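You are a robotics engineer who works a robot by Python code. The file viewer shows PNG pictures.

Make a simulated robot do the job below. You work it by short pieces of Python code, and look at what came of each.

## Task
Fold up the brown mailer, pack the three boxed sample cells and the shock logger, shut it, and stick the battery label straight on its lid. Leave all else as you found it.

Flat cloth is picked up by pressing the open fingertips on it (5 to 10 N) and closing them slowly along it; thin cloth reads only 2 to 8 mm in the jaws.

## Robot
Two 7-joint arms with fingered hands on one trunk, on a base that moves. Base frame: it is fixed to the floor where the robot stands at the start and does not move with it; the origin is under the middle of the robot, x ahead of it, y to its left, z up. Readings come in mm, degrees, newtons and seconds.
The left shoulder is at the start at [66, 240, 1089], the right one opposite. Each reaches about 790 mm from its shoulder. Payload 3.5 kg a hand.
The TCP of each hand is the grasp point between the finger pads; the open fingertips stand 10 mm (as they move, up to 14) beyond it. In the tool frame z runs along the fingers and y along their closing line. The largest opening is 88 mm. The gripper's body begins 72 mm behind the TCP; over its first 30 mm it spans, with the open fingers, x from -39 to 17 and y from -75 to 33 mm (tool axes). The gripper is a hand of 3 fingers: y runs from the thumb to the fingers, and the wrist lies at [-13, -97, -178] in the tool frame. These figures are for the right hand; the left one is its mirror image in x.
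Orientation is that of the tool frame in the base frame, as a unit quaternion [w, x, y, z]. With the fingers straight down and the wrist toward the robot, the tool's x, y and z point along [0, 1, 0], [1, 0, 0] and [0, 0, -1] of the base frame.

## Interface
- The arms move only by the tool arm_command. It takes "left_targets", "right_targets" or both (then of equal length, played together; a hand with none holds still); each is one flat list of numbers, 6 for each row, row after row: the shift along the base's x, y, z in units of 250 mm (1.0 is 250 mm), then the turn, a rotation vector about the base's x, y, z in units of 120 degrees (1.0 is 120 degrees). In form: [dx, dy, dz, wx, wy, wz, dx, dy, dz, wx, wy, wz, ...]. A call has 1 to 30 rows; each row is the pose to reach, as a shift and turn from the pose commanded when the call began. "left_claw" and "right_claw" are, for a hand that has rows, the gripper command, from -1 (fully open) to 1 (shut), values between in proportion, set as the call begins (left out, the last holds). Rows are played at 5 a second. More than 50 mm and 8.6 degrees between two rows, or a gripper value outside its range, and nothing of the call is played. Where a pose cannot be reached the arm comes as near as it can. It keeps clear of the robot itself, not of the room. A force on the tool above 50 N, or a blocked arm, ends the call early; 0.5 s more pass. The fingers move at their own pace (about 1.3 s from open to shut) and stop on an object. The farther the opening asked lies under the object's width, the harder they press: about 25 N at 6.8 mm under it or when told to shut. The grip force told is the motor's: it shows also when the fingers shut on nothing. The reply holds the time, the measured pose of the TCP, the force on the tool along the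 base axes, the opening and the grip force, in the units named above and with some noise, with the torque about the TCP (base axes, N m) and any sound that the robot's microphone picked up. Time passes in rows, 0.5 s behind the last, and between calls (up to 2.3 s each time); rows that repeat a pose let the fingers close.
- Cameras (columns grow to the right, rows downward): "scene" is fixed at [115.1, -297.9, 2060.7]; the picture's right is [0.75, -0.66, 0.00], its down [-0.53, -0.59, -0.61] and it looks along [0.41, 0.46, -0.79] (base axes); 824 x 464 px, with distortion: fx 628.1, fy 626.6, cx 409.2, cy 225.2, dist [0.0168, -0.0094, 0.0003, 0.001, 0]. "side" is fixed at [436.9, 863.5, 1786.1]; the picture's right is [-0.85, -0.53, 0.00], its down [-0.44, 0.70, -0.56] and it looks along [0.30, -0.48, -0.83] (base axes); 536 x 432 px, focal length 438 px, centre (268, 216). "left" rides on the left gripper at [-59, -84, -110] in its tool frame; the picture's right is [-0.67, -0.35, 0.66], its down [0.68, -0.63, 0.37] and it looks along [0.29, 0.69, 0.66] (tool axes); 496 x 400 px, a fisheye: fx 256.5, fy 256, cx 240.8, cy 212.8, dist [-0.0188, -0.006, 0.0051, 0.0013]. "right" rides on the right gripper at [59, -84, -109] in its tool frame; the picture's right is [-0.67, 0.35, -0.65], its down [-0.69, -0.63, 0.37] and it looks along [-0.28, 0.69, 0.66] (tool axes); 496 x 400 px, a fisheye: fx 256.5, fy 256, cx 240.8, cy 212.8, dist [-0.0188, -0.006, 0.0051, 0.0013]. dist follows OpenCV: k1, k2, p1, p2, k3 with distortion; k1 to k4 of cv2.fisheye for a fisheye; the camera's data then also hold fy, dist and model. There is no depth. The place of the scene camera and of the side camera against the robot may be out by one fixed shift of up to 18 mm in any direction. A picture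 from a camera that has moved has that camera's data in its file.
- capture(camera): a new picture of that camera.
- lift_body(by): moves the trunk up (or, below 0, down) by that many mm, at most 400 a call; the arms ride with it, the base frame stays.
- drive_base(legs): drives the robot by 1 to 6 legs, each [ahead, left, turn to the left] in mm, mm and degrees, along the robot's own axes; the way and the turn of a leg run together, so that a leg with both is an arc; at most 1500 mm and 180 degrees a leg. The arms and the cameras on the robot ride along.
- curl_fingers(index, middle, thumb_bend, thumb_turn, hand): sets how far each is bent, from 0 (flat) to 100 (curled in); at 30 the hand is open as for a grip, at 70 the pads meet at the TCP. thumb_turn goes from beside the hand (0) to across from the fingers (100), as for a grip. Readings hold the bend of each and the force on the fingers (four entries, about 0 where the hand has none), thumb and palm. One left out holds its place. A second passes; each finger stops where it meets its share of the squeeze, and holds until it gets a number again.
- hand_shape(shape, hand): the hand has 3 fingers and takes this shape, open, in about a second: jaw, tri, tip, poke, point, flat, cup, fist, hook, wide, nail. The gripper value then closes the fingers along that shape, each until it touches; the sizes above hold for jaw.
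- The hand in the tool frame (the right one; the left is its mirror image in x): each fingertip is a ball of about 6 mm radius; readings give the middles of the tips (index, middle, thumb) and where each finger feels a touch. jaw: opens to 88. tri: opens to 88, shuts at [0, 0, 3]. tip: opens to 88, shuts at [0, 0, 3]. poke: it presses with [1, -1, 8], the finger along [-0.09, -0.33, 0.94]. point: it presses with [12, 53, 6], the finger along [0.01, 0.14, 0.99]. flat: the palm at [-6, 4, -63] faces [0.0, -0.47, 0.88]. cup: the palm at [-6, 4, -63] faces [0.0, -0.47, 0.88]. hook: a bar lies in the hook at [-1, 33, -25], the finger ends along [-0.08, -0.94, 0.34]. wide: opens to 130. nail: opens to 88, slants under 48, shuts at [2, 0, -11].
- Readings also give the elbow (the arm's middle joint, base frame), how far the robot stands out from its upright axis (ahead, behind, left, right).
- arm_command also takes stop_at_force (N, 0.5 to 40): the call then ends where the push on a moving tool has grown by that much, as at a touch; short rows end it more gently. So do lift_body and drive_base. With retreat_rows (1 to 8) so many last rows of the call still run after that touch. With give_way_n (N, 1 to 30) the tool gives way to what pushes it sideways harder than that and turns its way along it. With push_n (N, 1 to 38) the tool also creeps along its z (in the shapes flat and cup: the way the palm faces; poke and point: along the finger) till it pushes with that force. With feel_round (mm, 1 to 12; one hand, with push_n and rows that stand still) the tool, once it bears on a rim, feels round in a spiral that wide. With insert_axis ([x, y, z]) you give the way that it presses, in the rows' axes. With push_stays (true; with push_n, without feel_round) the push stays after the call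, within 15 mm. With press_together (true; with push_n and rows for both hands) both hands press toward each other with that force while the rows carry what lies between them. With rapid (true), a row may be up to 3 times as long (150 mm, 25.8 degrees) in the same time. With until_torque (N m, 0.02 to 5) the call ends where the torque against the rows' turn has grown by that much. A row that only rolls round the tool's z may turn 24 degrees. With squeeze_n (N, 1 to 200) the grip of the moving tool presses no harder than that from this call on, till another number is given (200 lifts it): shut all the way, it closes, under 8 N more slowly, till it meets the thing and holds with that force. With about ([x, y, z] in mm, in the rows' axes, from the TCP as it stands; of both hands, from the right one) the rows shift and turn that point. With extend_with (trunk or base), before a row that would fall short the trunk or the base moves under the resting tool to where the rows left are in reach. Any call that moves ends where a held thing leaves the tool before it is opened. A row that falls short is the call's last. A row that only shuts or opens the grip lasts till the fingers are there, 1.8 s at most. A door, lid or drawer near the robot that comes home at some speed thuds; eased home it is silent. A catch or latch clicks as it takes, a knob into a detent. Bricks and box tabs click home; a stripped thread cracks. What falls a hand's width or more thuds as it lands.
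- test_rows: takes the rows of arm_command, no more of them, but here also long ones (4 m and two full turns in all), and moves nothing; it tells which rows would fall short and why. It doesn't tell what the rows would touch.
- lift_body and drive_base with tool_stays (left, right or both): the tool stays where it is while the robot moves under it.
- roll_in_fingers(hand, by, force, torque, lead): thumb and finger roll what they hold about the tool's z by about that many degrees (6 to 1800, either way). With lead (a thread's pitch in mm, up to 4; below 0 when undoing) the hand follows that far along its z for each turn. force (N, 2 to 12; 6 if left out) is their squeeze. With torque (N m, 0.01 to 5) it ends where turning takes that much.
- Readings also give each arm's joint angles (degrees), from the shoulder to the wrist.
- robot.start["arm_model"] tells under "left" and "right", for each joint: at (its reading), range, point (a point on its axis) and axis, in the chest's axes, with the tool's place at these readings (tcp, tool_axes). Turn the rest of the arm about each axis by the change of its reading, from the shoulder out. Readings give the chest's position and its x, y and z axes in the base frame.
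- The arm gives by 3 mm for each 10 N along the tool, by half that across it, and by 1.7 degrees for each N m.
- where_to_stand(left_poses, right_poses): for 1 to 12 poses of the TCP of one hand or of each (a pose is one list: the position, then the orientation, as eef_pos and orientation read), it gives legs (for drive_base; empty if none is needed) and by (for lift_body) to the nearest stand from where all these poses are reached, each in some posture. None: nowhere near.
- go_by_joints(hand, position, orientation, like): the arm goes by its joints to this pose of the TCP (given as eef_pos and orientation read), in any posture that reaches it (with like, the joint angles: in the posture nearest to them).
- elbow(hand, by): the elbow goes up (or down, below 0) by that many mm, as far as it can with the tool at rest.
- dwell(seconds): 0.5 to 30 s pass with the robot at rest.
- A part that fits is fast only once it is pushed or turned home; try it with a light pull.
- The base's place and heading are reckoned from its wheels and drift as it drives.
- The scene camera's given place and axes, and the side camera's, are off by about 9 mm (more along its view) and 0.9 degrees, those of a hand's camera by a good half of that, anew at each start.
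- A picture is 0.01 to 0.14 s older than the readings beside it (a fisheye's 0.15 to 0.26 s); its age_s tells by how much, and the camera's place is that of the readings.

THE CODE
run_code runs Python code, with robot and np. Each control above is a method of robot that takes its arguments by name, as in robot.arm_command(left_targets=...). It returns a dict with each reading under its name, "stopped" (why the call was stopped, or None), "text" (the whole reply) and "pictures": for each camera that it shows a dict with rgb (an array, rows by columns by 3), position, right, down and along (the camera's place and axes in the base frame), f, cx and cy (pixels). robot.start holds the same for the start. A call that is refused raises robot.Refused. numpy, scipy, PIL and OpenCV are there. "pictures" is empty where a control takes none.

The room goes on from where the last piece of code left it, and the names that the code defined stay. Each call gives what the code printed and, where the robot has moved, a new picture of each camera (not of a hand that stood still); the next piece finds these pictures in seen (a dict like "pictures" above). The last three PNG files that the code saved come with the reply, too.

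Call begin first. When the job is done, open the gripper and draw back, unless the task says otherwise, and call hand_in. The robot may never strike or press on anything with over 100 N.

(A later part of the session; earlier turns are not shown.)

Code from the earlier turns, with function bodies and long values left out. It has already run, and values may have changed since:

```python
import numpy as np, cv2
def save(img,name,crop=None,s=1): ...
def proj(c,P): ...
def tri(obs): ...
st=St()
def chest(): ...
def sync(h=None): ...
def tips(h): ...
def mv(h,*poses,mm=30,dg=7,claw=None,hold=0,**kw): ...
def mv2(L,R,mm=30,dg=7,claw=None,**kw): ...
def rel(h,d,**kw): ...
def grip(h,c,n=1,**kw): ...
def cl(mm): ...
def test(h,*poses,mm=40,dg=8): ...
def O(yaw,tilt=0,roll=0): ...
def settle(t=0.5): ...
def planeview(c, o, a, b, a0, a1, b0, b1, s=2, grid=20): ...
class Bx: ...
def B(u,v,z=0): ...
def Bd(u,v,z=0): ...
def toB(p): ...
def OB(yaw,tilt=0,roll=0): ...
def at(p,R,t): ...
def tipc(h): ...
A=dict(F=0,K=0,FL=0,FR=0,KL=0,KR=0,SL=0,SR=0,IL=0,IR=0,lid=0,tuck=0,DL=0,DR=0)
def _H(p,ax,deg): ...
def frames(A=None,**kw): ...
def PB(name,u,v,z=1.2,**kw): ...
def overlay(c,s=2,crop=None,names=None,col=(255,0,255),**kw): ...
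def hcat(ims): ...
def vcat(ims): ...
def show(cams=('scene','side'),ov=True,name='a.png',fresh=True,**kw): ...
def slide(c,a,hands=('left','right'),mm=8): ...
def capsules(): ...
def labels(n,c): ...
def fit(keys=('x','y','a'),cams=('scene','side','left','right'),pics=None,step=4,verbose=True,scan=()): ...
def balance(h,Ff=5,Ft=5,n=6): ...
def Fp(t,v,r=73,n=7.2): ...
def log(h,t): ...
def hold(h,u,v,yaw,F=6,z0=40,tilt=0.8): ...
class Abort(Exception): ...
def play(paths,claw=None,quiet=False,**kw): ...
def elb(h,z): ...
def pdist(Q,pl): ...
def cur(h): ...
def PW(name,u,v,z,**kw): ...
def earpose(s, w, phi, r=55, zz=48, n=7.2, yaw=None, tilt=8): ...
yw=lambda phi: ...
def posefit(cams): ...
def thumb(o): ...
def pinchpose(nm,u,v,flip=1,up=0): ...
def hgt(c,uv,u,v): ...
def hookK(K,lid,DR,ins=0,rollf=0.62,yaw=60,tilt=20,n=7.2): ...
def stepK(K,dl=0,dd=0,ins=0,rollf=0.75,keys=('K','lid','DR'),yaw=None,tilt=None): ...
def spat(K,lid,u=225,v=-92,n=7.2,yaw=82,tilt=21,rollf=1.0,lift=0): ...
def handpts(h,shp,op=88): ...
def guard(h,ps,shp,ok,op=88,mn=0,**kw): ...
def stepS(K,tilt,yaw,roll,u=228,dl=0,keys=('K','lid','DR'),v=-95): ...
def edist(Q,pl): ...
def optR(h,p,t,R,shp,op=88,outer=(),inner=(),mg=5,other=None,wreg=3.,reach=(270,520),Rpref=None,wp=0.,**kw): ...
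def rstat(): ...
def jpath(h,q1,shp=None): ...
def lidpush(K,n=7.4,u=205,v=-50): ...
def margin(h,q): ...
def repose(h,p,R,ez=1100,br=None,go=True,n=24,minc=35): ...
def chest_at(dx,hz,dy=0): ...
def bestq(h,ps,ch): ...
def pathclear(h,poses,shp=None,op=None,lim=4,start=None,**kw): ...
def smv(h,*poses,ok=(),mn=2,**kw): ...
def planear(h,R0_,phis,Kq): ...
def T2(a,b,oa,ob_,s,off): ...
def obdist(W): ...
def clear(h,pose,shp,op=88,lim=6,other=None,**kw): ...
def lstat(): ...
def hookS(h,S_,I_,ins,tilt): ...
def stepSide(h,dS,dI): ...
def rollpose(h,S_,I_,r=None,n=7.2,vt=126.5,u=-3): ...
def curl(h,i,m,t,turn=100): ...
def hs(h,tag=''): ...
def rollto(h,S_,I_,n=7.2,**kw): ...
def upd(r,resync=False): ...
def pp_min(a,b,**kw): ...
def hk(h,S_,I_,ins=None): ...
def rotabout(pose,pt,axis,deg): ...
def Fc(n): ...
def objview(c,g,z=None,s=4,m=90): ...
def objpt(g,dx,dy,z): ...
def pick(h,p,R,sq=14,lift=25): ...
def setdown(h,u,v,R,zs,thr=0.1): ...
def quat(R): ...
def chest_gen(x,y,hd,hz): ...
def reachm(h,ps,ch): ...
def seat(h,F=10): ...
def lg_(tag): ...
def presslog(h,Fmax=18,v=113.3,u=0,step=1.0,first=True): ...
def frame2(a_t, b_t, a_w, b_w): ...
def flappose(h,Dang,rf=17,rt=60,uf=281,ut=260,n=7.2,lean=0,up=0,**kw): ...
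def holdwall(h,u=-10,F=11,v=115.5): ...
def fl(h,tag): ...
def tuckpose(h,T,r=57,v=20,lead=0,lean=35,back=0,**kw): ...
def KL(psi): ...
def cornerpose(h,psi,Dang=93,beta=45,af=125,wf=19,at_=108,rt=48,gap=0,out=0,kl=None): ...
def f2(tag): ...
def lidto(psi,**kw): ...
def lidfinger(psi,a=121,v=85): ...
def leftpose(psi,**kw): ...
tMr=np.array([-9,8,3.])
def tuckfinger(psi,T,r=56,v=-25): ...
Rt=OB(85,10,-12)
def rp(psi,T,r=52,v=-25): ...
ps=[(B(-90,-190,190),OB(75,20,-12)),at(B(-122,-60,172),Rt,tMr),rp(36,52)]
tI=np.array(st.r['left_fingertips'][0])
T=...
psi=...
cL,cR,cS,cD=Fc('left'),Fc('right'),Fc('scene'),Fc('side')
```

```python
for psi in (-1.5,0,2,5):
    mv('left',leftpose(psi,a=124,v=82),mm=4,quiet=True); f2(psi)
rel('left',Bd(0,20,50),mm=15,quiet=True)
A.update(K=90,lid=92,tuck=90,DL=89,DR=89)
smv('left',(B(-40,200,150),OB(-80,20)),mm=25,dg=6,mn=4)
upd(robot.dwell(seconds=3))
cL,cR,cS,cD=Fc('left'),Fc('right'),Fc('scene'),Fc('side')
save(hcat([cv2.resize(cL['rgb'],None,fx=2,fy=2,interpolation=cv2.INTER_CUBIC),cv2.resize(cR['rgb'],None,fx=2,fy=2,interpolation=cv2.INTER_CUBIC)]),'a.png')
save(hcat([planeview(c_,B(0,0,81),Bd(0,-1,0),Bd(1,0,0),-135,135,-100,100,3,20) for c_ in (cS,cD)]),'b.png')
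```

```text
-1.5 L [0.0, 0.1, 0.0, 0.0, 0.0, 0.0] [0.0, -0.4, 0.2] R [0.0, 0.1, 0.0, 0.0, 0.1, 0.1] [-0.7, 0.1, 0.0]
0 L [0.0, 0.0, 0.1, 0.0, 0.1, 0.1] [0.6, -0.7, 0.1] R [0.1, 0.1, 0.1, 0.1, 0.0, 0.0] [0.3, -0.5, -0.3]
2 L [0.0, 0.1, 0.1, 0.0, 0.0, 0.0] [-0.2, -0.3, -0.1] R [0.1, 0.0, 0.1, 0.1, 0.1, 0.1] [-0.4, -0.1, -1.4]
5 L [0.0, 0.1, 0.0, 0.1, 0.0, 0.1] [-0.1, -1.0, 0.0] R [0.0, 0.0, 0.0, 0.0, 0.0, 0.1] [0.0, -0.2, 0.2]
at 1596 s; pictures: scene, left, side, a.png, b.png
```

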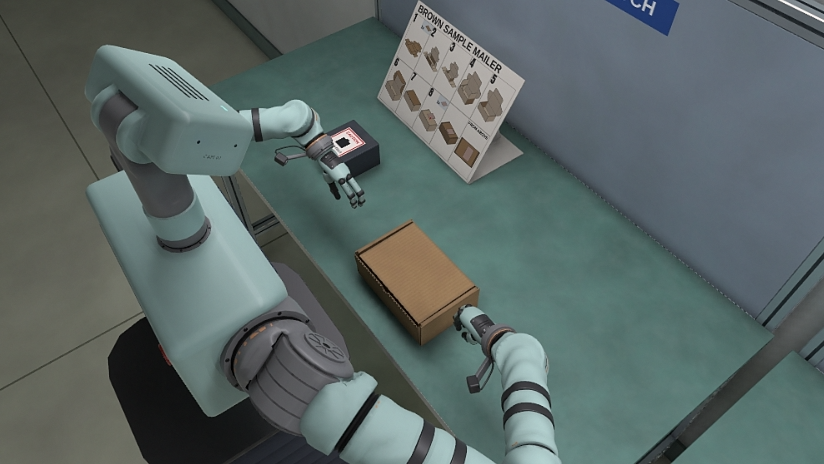

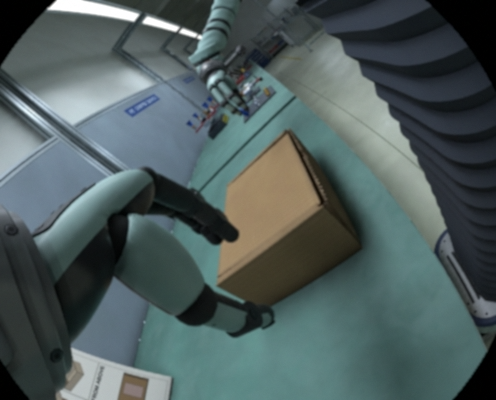

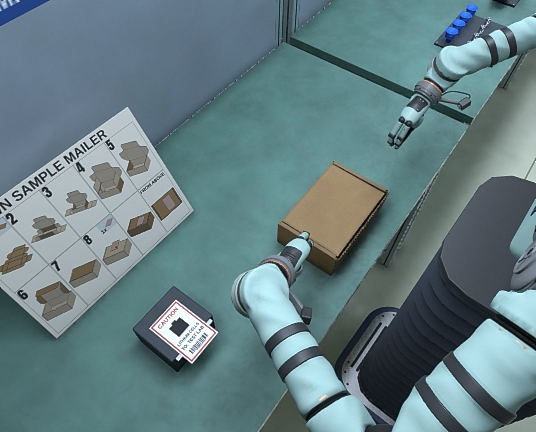

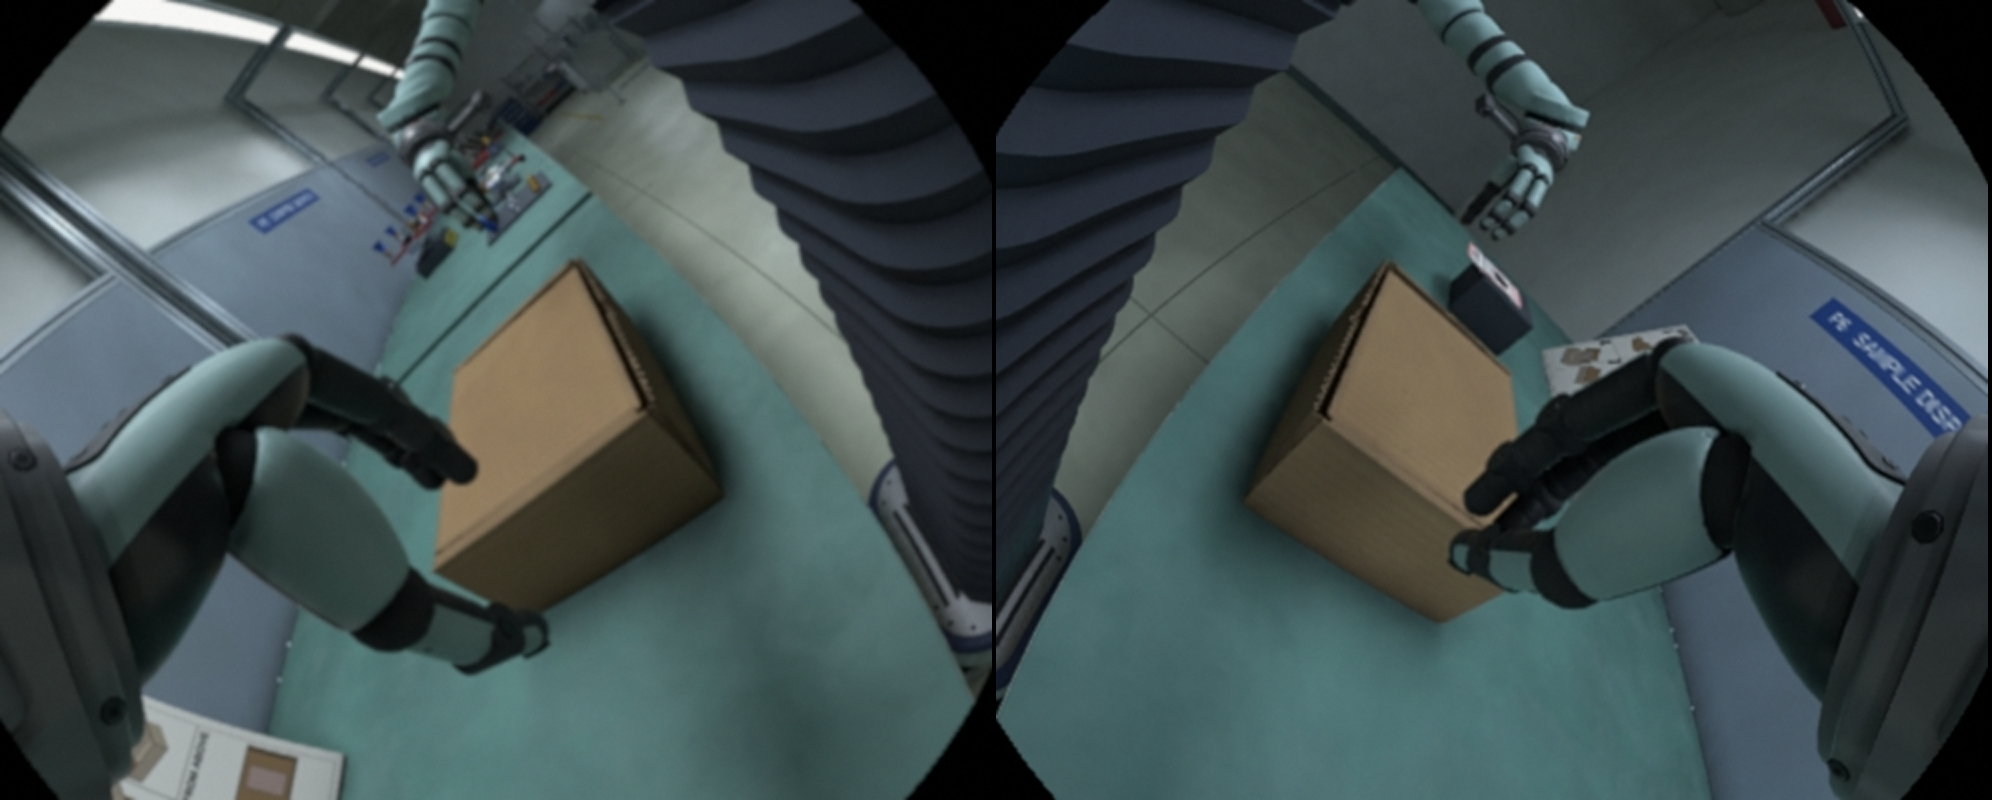

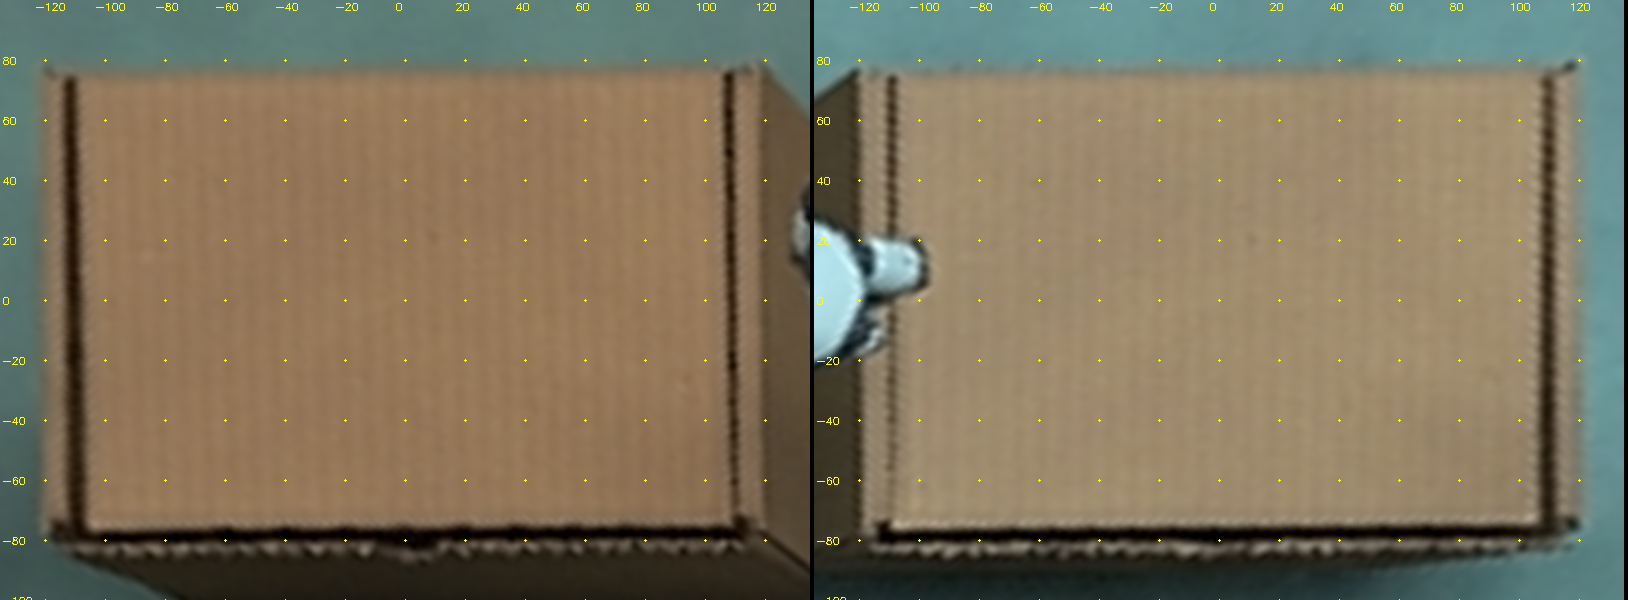

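```python
P_,R_,N_=handpts('left','jaw',0)
for n in sorted(set(N_)):
    idx=[i for i,x in enumerate(N_) if x==n]; print(n,np.round(P_[idx[0]]),np.round(P_[idx[-1]]),R_[idx[0]],len(idx))
ps=[(np.array([600,560,1010.]),O(-30,25)),(np.array([640,660,975.]),O(0,45))]
print(test('left',*ps),pathclear('left',ps,lim=30))
smv('left',*ps,claw=cl(70),mm=25,dg=6,mn=10); settle()
print(st.r['left_joint angles'],st.r['left_elbow'])
cL=Fc('left'); save(cL['rgb'],'a.png',None,3)
save(hcat([cv2.resize(Fc('scene')['rgb'][110:190,300:400],None,fx=8,fy=8,interpolation=cv2.INTER_CUBIC)]),'b.png')
```

```text
cam [ -60.  -86. -111.] [ -66.  -97. -122.] 20.0 4
flange [   4.  -52. -114.] [   6.  -60. -124.] 38.0 3
index0 [-11.  25. -69.] [ -8.  25. -30.] 7.0 8
index1 [ -8.  25. -30.] [-6. 15. -8.] 6.5 5
index2 [-6. 15. -8.] [-5.  6.  3.] 6.0 3
middle0 [ 10.  25. -72.] [ 10.  33. -33.] 7.0 8
middle1 [ 10.  33. -33.] [  9.  18. -10.] 6.5 6
middle2 [  9.  18. -10.] [9. 6. 3.] 6.0 4
palm [-11.  25. -69.] [  12.  -45. -103.] 10.0 32
thumb0 [-12. -22. -78.] [ -5. -22. -43.] 13.0 8
thumb1 [ -5. -22. -43.] [ -2. -13. -13.] 7.5 7
thumb2 [ -2. -13. -13.] [-0. -6.  2.] 6.0 4
wrist [  10.  -75. -145.] [  13.  -97. -178.] 47.0 8
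every row is in reach
left fingertips at the last pose, as now bent (base frame): [[659.0, 659.0, 988.0], [665.0, 671.0, 993.0], [615.0, 661.0, 946.0]] {}
[-23.8, 27.1, 7.1, 103.1, 52.6, -0.7, -22.6] [164.9, 654.8, 1095.0]
at 1600 s; pictures: scene, left, side, a.png, b.png
```

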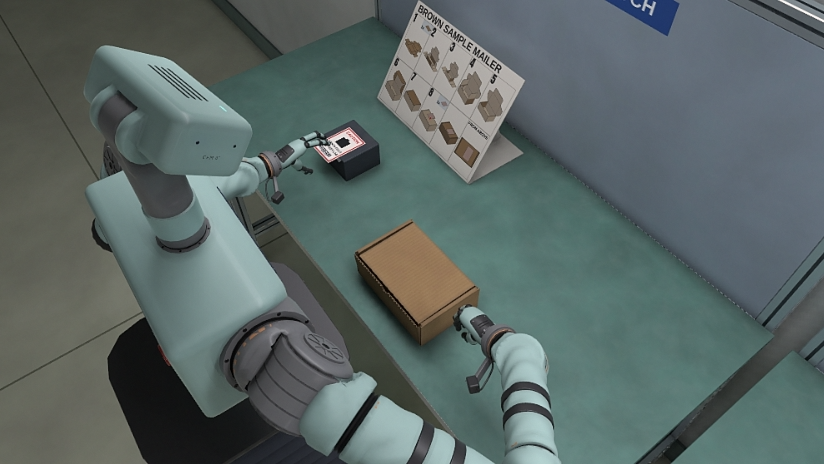

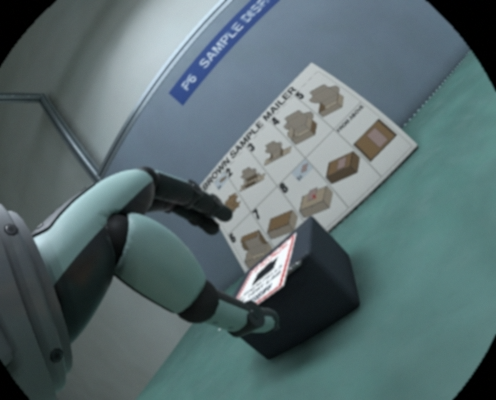

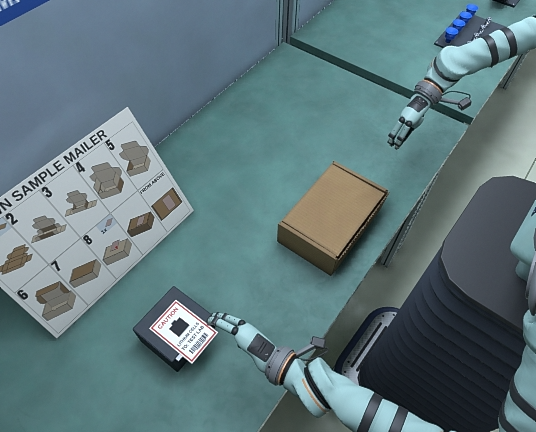

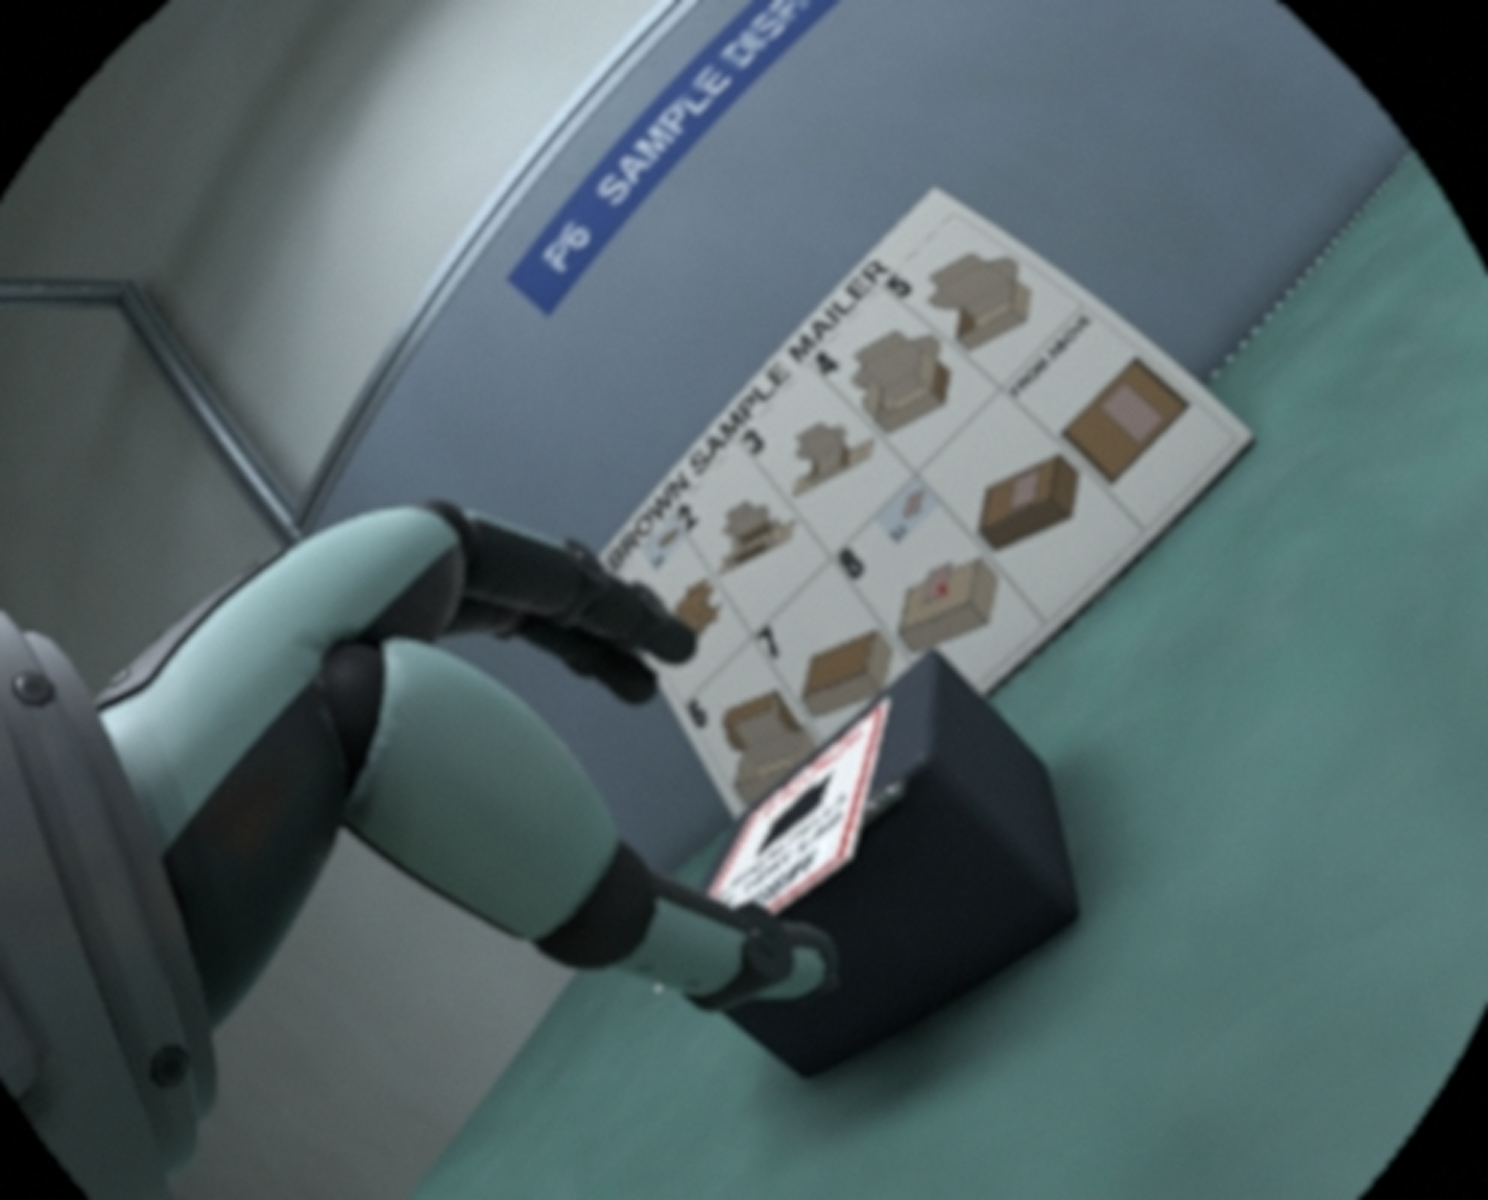

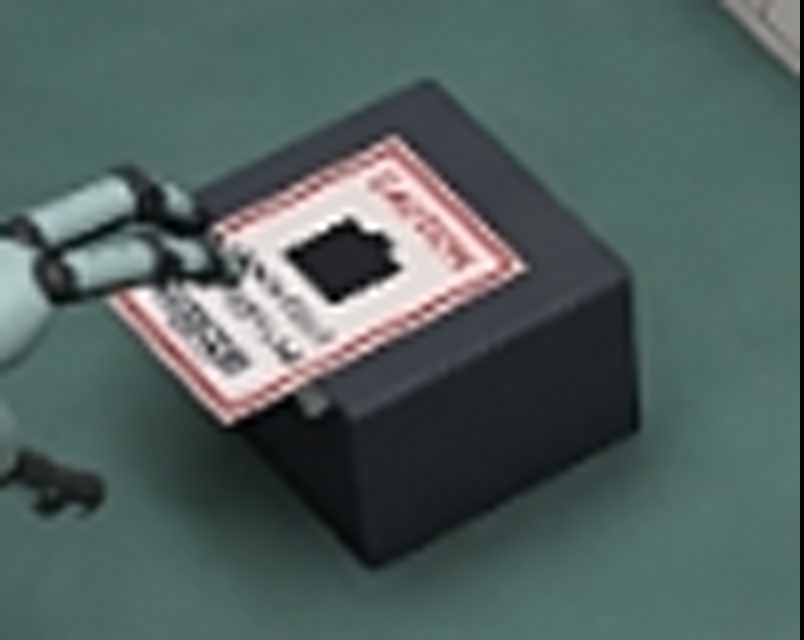

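```python
def drawpts(c,P,crop,s,closed=True,col=(0,255,0)):
    x0,y0,x1,y1=crop; im=cv2.resize(c['rgb'][y0:y1,x0:x1],None,fx=s,fy=s,interpolation=cv2.INTER_CUBIC).copy()
    P=np.array(P,float); Q=np.vstack([np.linspace(P[i],P[(i+1)%len(P)],8) for i in range(len(P))])
    uv=(proj(c,Q)-[x0,y0]+0.5)*s-0.5
    cv2.polylines(im,[np.round(uv).astype(np.int32)],closed,col,1,cv2.LINE_AA); return im
LC=np.array([[789.5,726,935.5],[782.5,649,935.5],[668,659,935.5],[676,736,935.5]])
cS,cD=Fc('scene'),Fc('side')
save(hcat([drawpts(cL,LC,(220,210,320,330),7),drawpts(cD,LC,(135,280,235,380),8)]),'a.png')
save(cL['rgb'],'b.png',(230,140,420,230),7)
for nm,uvs in (('farR',[(cL,(296.3,232.3))]),):
    pass
```

```text
at 1600 s; pictures: a.png, b.png
```

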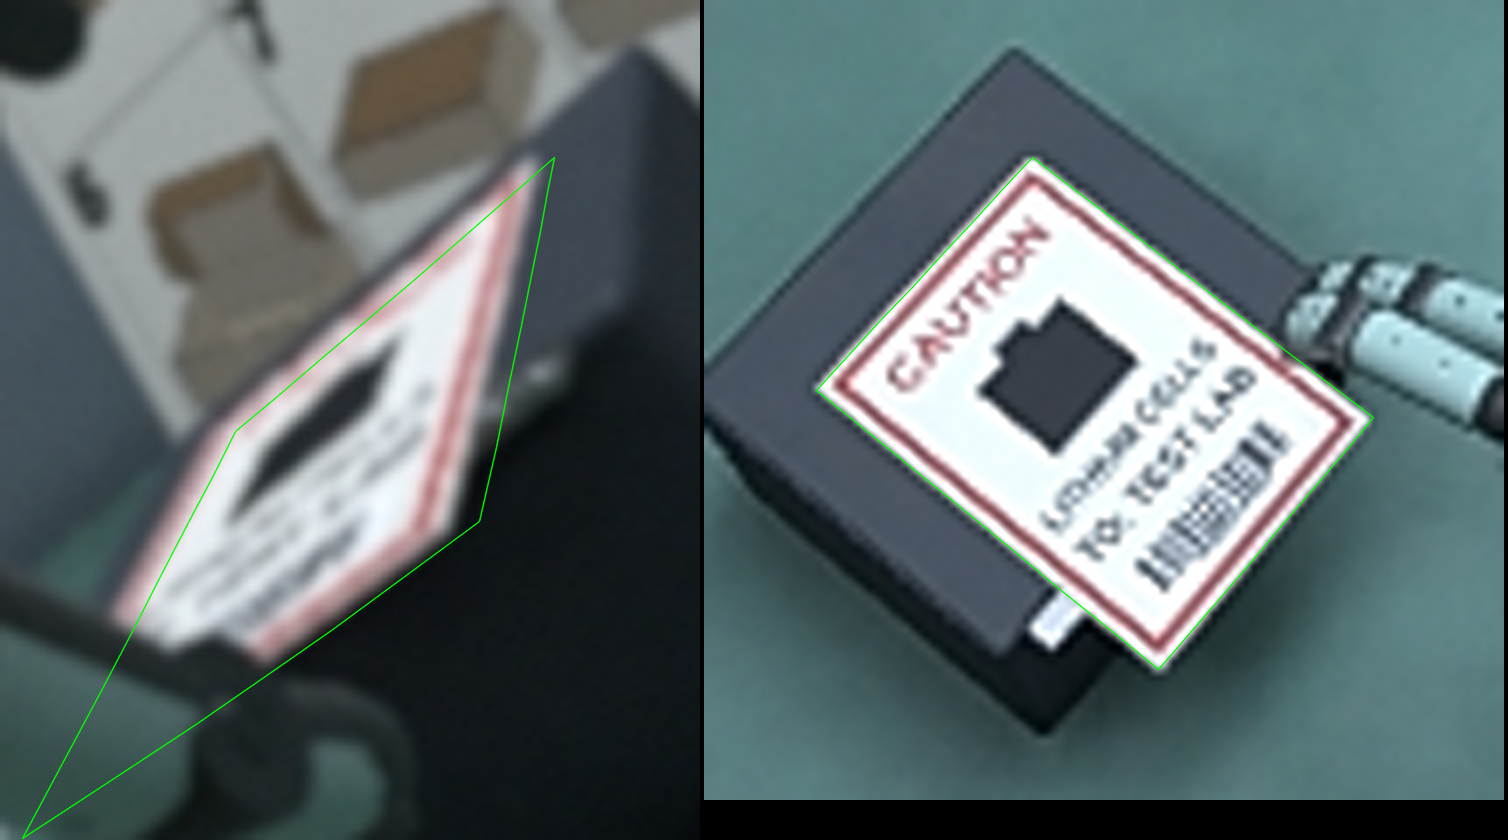

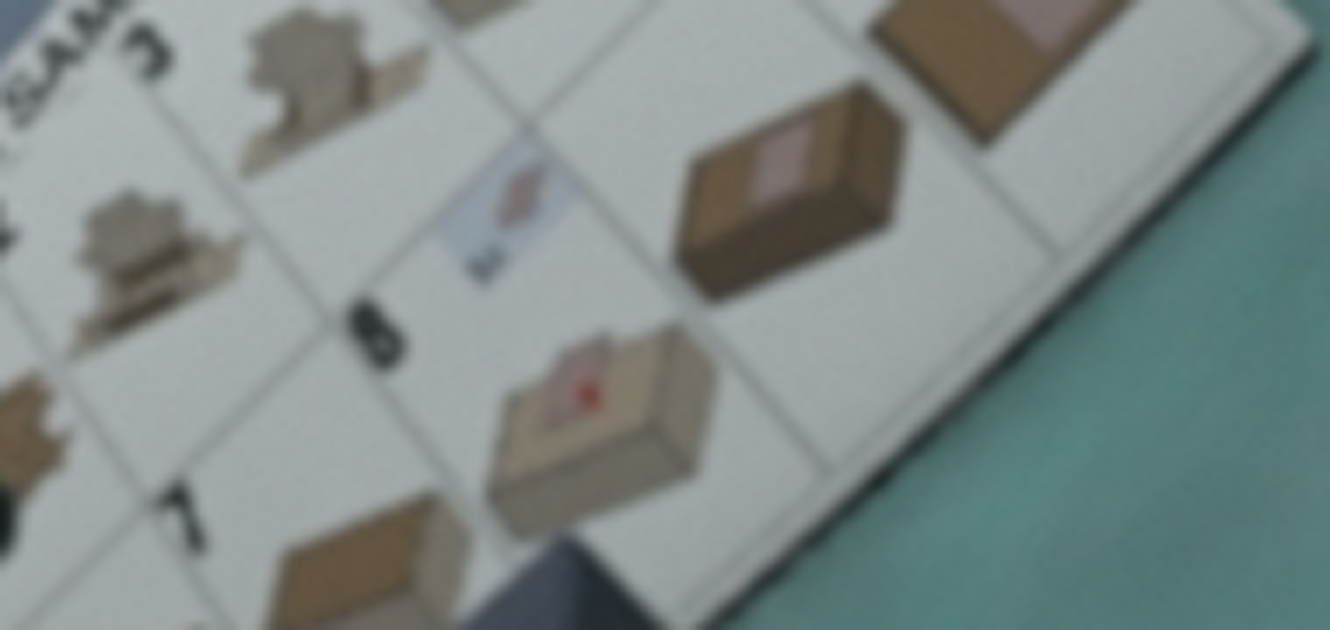

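```python
for nm,a_,b_ in (('farR',(295.2,231.6),(175.6,299.2)),('nearR',(284.6,285.0),(218.2,331.7))):
    X,e=tri([(cL,a_),(cD,b_)]); print(nm,np.round(X,1),np.round(e,1))
Rt=OB(85,10,-15)
ps=[at(B(-110,-60,130),Rt,tMr),at(B(-104,-25,70),Rt,tMr)]
print(test('right',*ps))
smv('right',*ps,mm=20,dg=6,mn=5,hold=1)
for u in (-95,-92,-90,-88,-86.5,-85,-84):
    mv('right',at(B(u,-25,70),Rt,tMr),mm=3,hold=1,quiet=True); print(u,np.round(toB(tips('right'))[1],1),st.r['right_finger forces'],st.r['right_contact_force'])
    if st.r['right_finger forces'][1]>1.9: break
upd(robot.dwell(seconds=2))
cS=Fc('scene'); i1=planeview(Fc('side'),B(0,0,81),Bd(0,-1,0),Bd(1,0,0),-135,135,-100,100,3,20)
mv('right',at(B(-104,-25,70),Rt,tMr),mm=3,quiet=True)
smv('right',at(B(-110,-60,130),Rt,tMr),(B(-40,-200,150),OB(80,20)),mm=20,dg=6,mn=4); settle()
save(hcat([i1,planeview(Fc('side'),B(0,0,81),Bd(0,-1,0),Bd(1,0,0),-135,135,-100,100,3,20)]),'b.png')
```

```text
farR [780.7 650.6 939.2] [0.7 0.7]
nearR [667.1 660.2 937.3] [0.8 0.8]
every row is in reach
right fingertips at the last pose, as now bent (base frame): [[491.0, 257.0, 928.0], [505.0, 254.0, 930.0], [492.0, 240.0, 926.0]]
-95 [-91.6 -24.2  68.6] [0.1, 0.0, 0.1, 0.0, 0.0, 0.0] [0.1, 0.8, -0.3]
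-92 [-89.5 -23.9  70.1] [0.0, 0.2, 0.0, 0.0, 0.0, 0.0] [-0.1, 0.5, 0.4]
-90 [-87.4 -24.6  70. ] [0.0, 1.1, 0.0, 0.0, 0.0, 0.0] [-0.7, 0.7, 0.6]
-88 [-86.3 -25.   68.3] [0.0, 1.7, 0.0, 0.0, 0.0, 0.1] [-1.5, -0.3, 0.2]
-86.5 [-86.1 -23.7  69.7] [0.0, 1.6, 0.1, 0.0, 0.0, 0.0] [-1.1, -0.3, 0.1]
-85 [-81.6 -23.2  70.6] [0.0, 1.4, 0.0, 0.0, 0.0, 0.0] [-1.3, 0.0, 0.4]
-84 [-83.4 -23.6  69.2] [0.0, 1.5, 0.0, 0.0, 0.1, 0.1] [-1.6, -0.2, -0.1]
at 1616 s; pictures: scene, side, b.png
```

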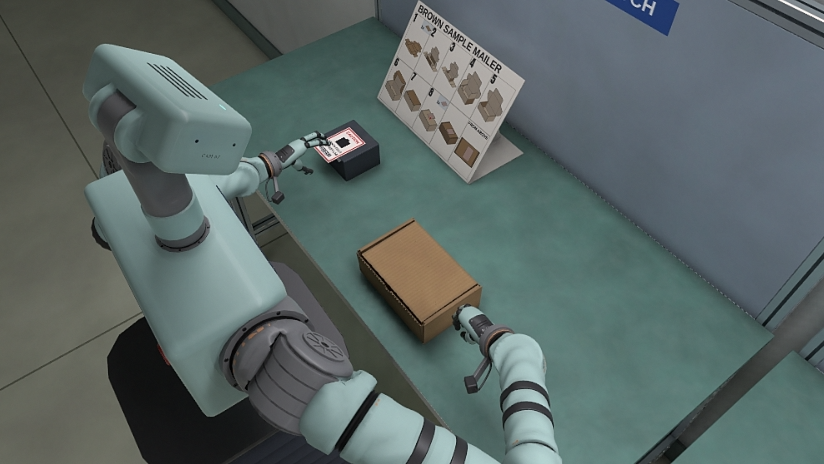

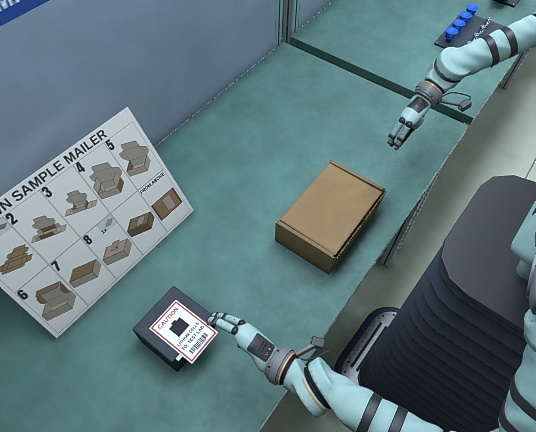

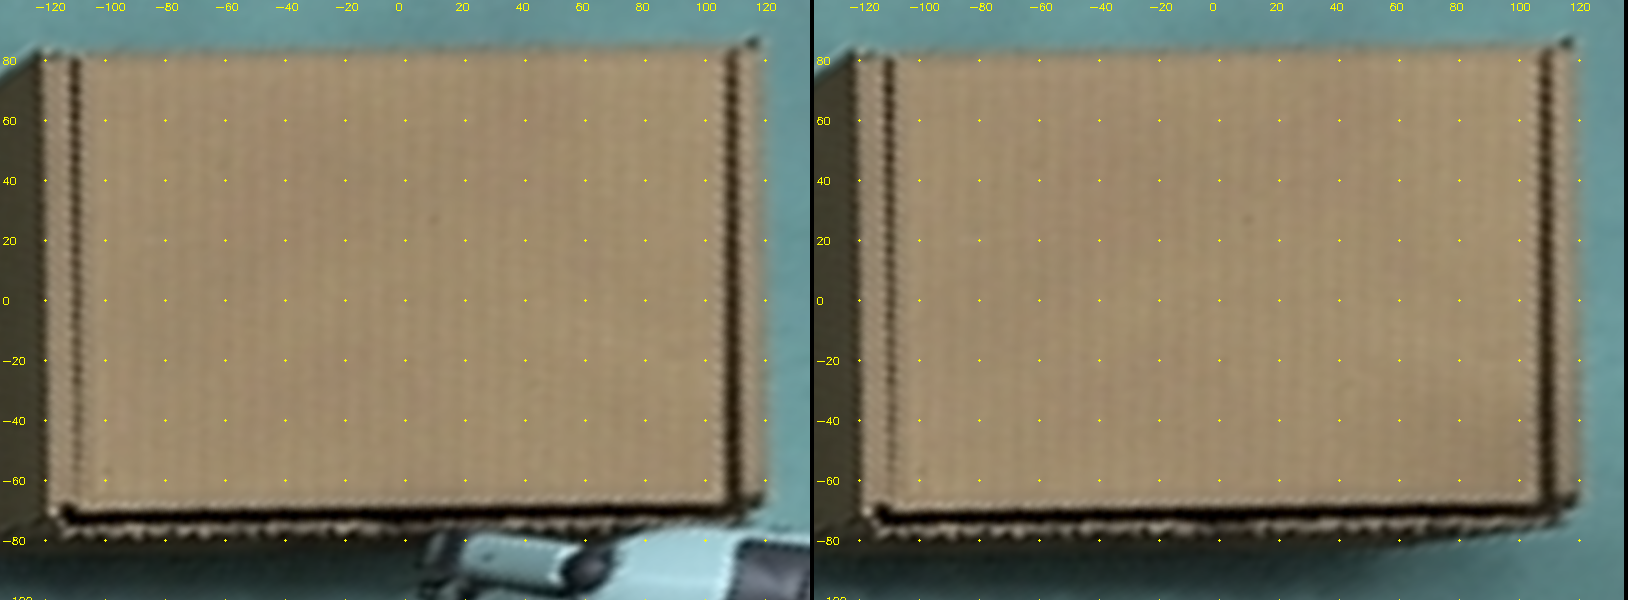

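```python
r_=robot.lift_body(by=-95,tool_stays='both'); upd(r_); sync(); print(r_['stopped'],r_['chest position'],r_['left_eef_pos'],r_['left_elbow'])
la=-5.2; ax=np.array([np.cos(np.radians(la)),np.sin(np.radians(la)),0]); ay=np.array([-ax[1],ax[0],0])
NE=np.array([670.6,698.5,937.6])
def labpose(d,dz=0,th=24,dy=0): return at(NE+ax*d+ay*dy+[0,0,dz],O(la,90-th),[0,0,3])
for d in (-35,10):
    ps=labpose(d); print(d,np.round(ps[0]),bestq('left',ps,chest()),clear('left',ps,'jaw',24,lim=25))
print(test('left',labpose(-45,25),labpose(-35),labpose(10),labpose(5,60)))
```

```text
None [195.7, 272.2, 1256.4] [640.6, 660.7, 975.9] [165.4, 619.3, 992.2]
-35 [633. 702. 939.] (42, 1) {'wrist-table': 14.6, 'cam-table': 18.8, 'index2-label': 24.5}
10 [678. 698. 939.] (50, 1) {'wrist-table': 14.6, 'cam-table': 18.8, 'index2-disp': 15.6, 'thumb2-label': 3.9}
every row is in reach
left fingertips at the last pose, as now bent (base frame): [[692.0, 691.0, 1034.0], [694.0, 706.0, 1034.0], [657.0, 699.0, 959.0]]
at 1618 s; pictures: scene, side
```

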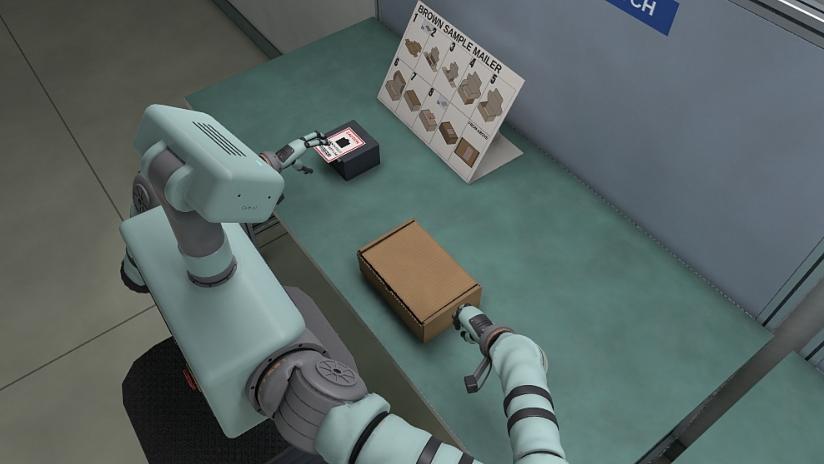

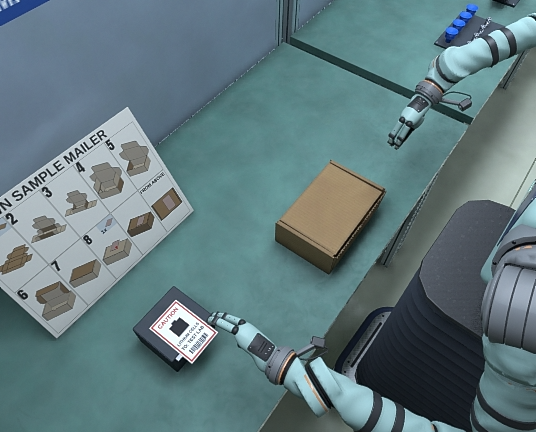

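```python
smv('left',labpose(-45,25),claw=cl(26),mm=15,dg=5,mn=8)
smv('left',labpose(-30),mm=8,mn=8,hold=3); settle()
print(st.r['left_joint angles'],st.r['left_elbow'],st.r['left_contact_force'],np.round(tips('left'),1))
cL,cD=Fc('left'),Fc('side')
LC2=np.array([NE+ax*114+ay*38.5+[0,0,1],NE+ax*114-ay*38.5+[0,0,1],NE-ay*38.5,NE+ay*38.5])
save(hcat([drawpts(cL,LC2,(170,150,350,330),5),drawpts(cD,LC2,(135,280,315,420),6)]),'a.png')
```

```text
[-25.1, 49.5, -5.6, 94.3, 37.0, 47.5, -13.9] [192.5, 740.3, 1074.2] [-0.6, -0.1, 0.1] [[646.6 696.1 955.2]
 [647.7 711.1 952.9]
 [630.1 702.6 920.2]]
at 1623 s; pictures: scene, left, side, a.png
```

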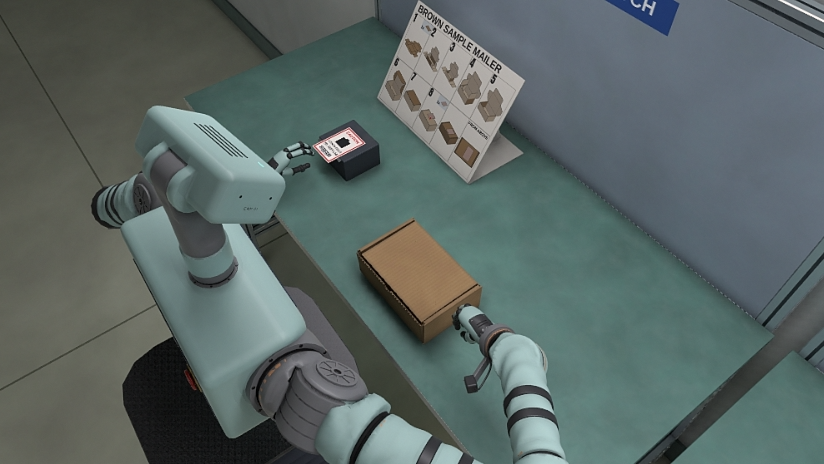

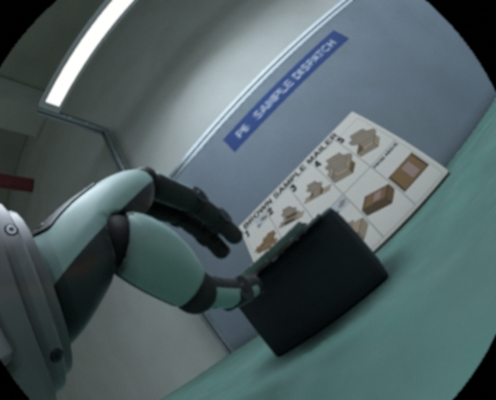

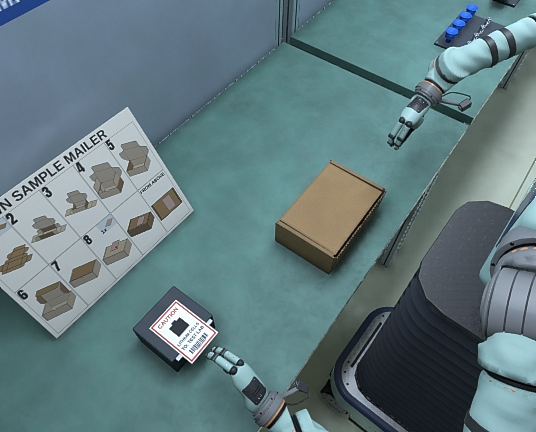

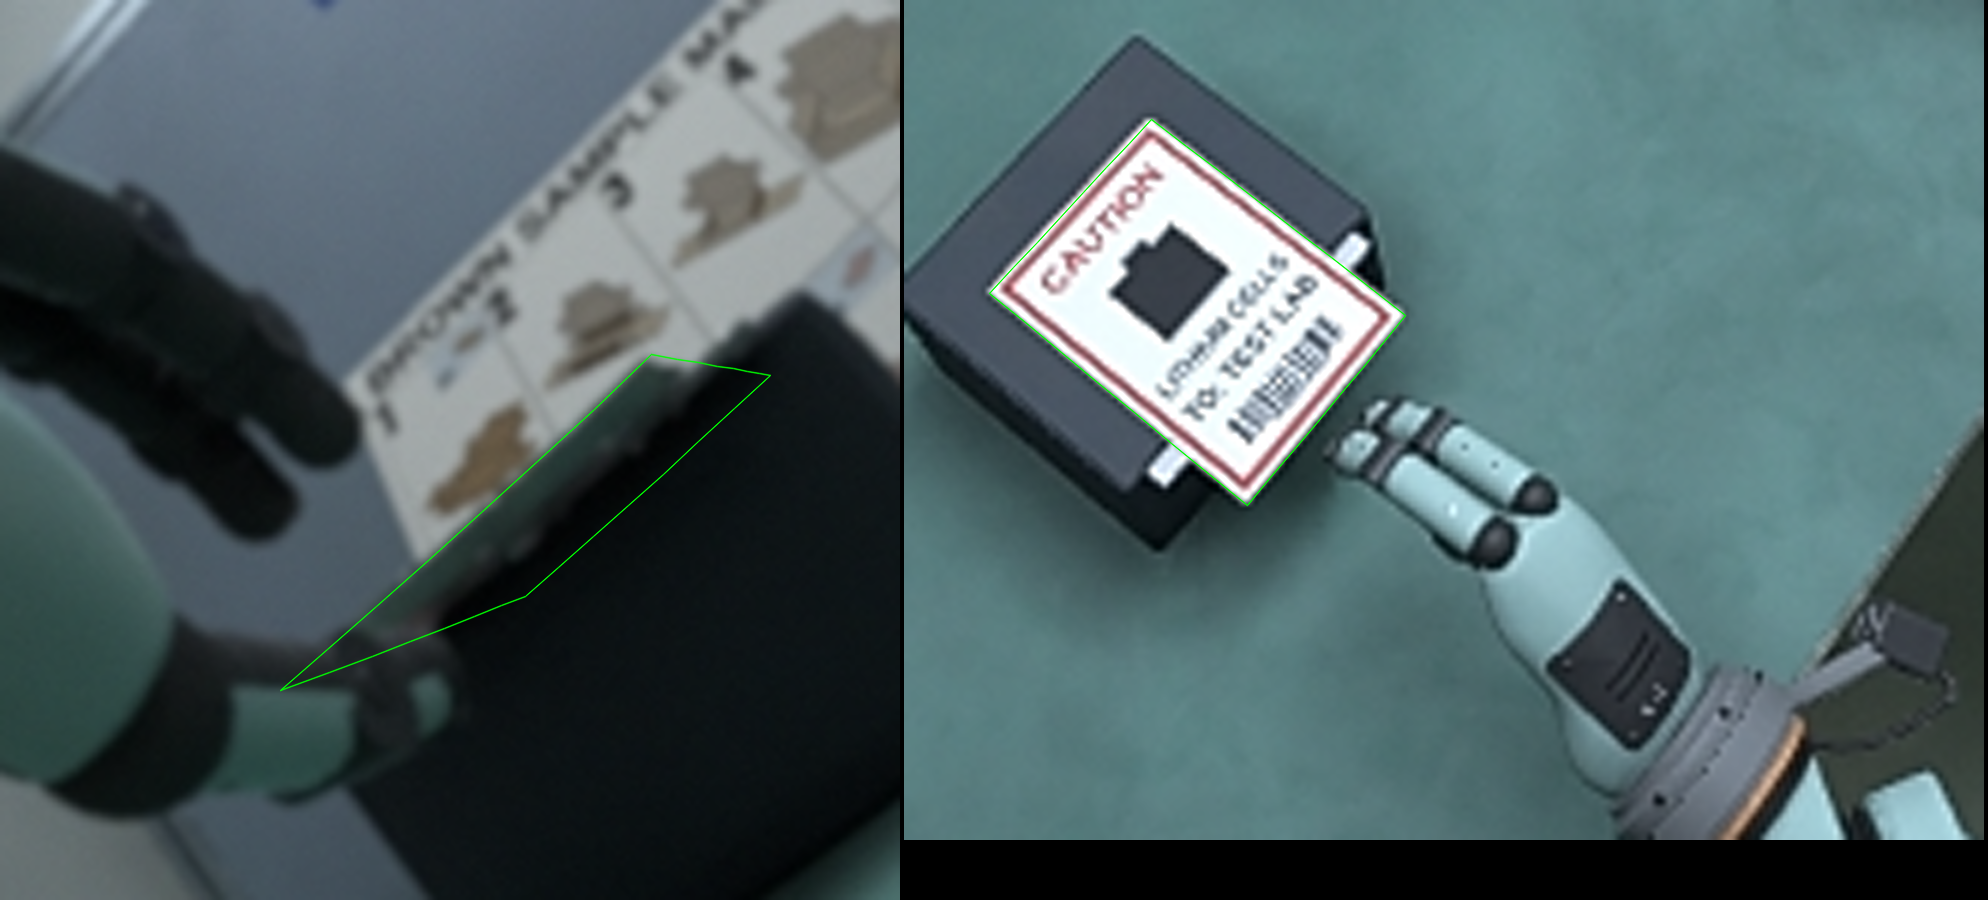

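```python
h='left'
mv(h,labpose(-5,1),mm=6,quiet=True); fl(h,'-5')
mv(h,labpose(11,1),mm=4,hold=2,quiet=True); fl(h,'11'); print(np.round((tips(h)-NE)@np.c_[ax,ay,[0,0,1]],1).tolist())
grip(h,cl(8),4); fl(h,'8'); print(np.round((tips(h)-NE)@np.c_[ax,ay,[0,0,1]],1).tolist())
grip(h,1,7,squeeze_n=8); fl(h,'shut'); print(np.round((tips(h)-NE)@np.c_[ax,ay,[0,0,1]],1).tolist(),st.r['left_touch'])
cL,cD=Fc('left'),Fc('side')
save(hcat([drawpts(cL,LC2,(170,150,350,330),5),drawpts(cD,LC2,(135,280,315,420),6)]),'a.png')
```

```text
-5 [0.1, 0.1, 0.1, 0.1, 0.0, 0.0] [0.1, -0.6, -0.3] [0.02, -0.03, -0.02] | other 0.3 25.7
11 [0.0, 0.0, 0.1, 0.1, 0.0, 0.1] [0.2, -0.3, -0.3] [-0.03, 0.04, 0.0] | other 0.1 25.7
[[21.4, -5.3, 17.5], [21.1, 9.8, 15.2], [4.4, -0.5, -17.5]]
8 [0.0, 0.1, 0.0, 0.1, 0.0, 0.1] [1.0, 0.1, -0.2] [0.01, 0.03, 0.0] | other 0.2 7.4
[[18.2, -6.4, 9.6], [19.2, 8.0, 9.7], [8.3, -0.2, -11.1]]
shut [5.0, 3.7, 0.1, 0.1, 7.8, 0.0] [1.1, 0.2, 1.7] [0.05, -0.09, -0.05] | other 0.2 0.0
[[14.7, -5.2, 4.2], [15.4, 8.6, 4.2], [9.7, -0.3, -5.6]] [[-5.4, 0.5, 5.3], [9.6, 0.3, 5.5], [-0.5, -2.8, -4.6]]
at 1629 s; pictures: scene, left, side, a.png
```

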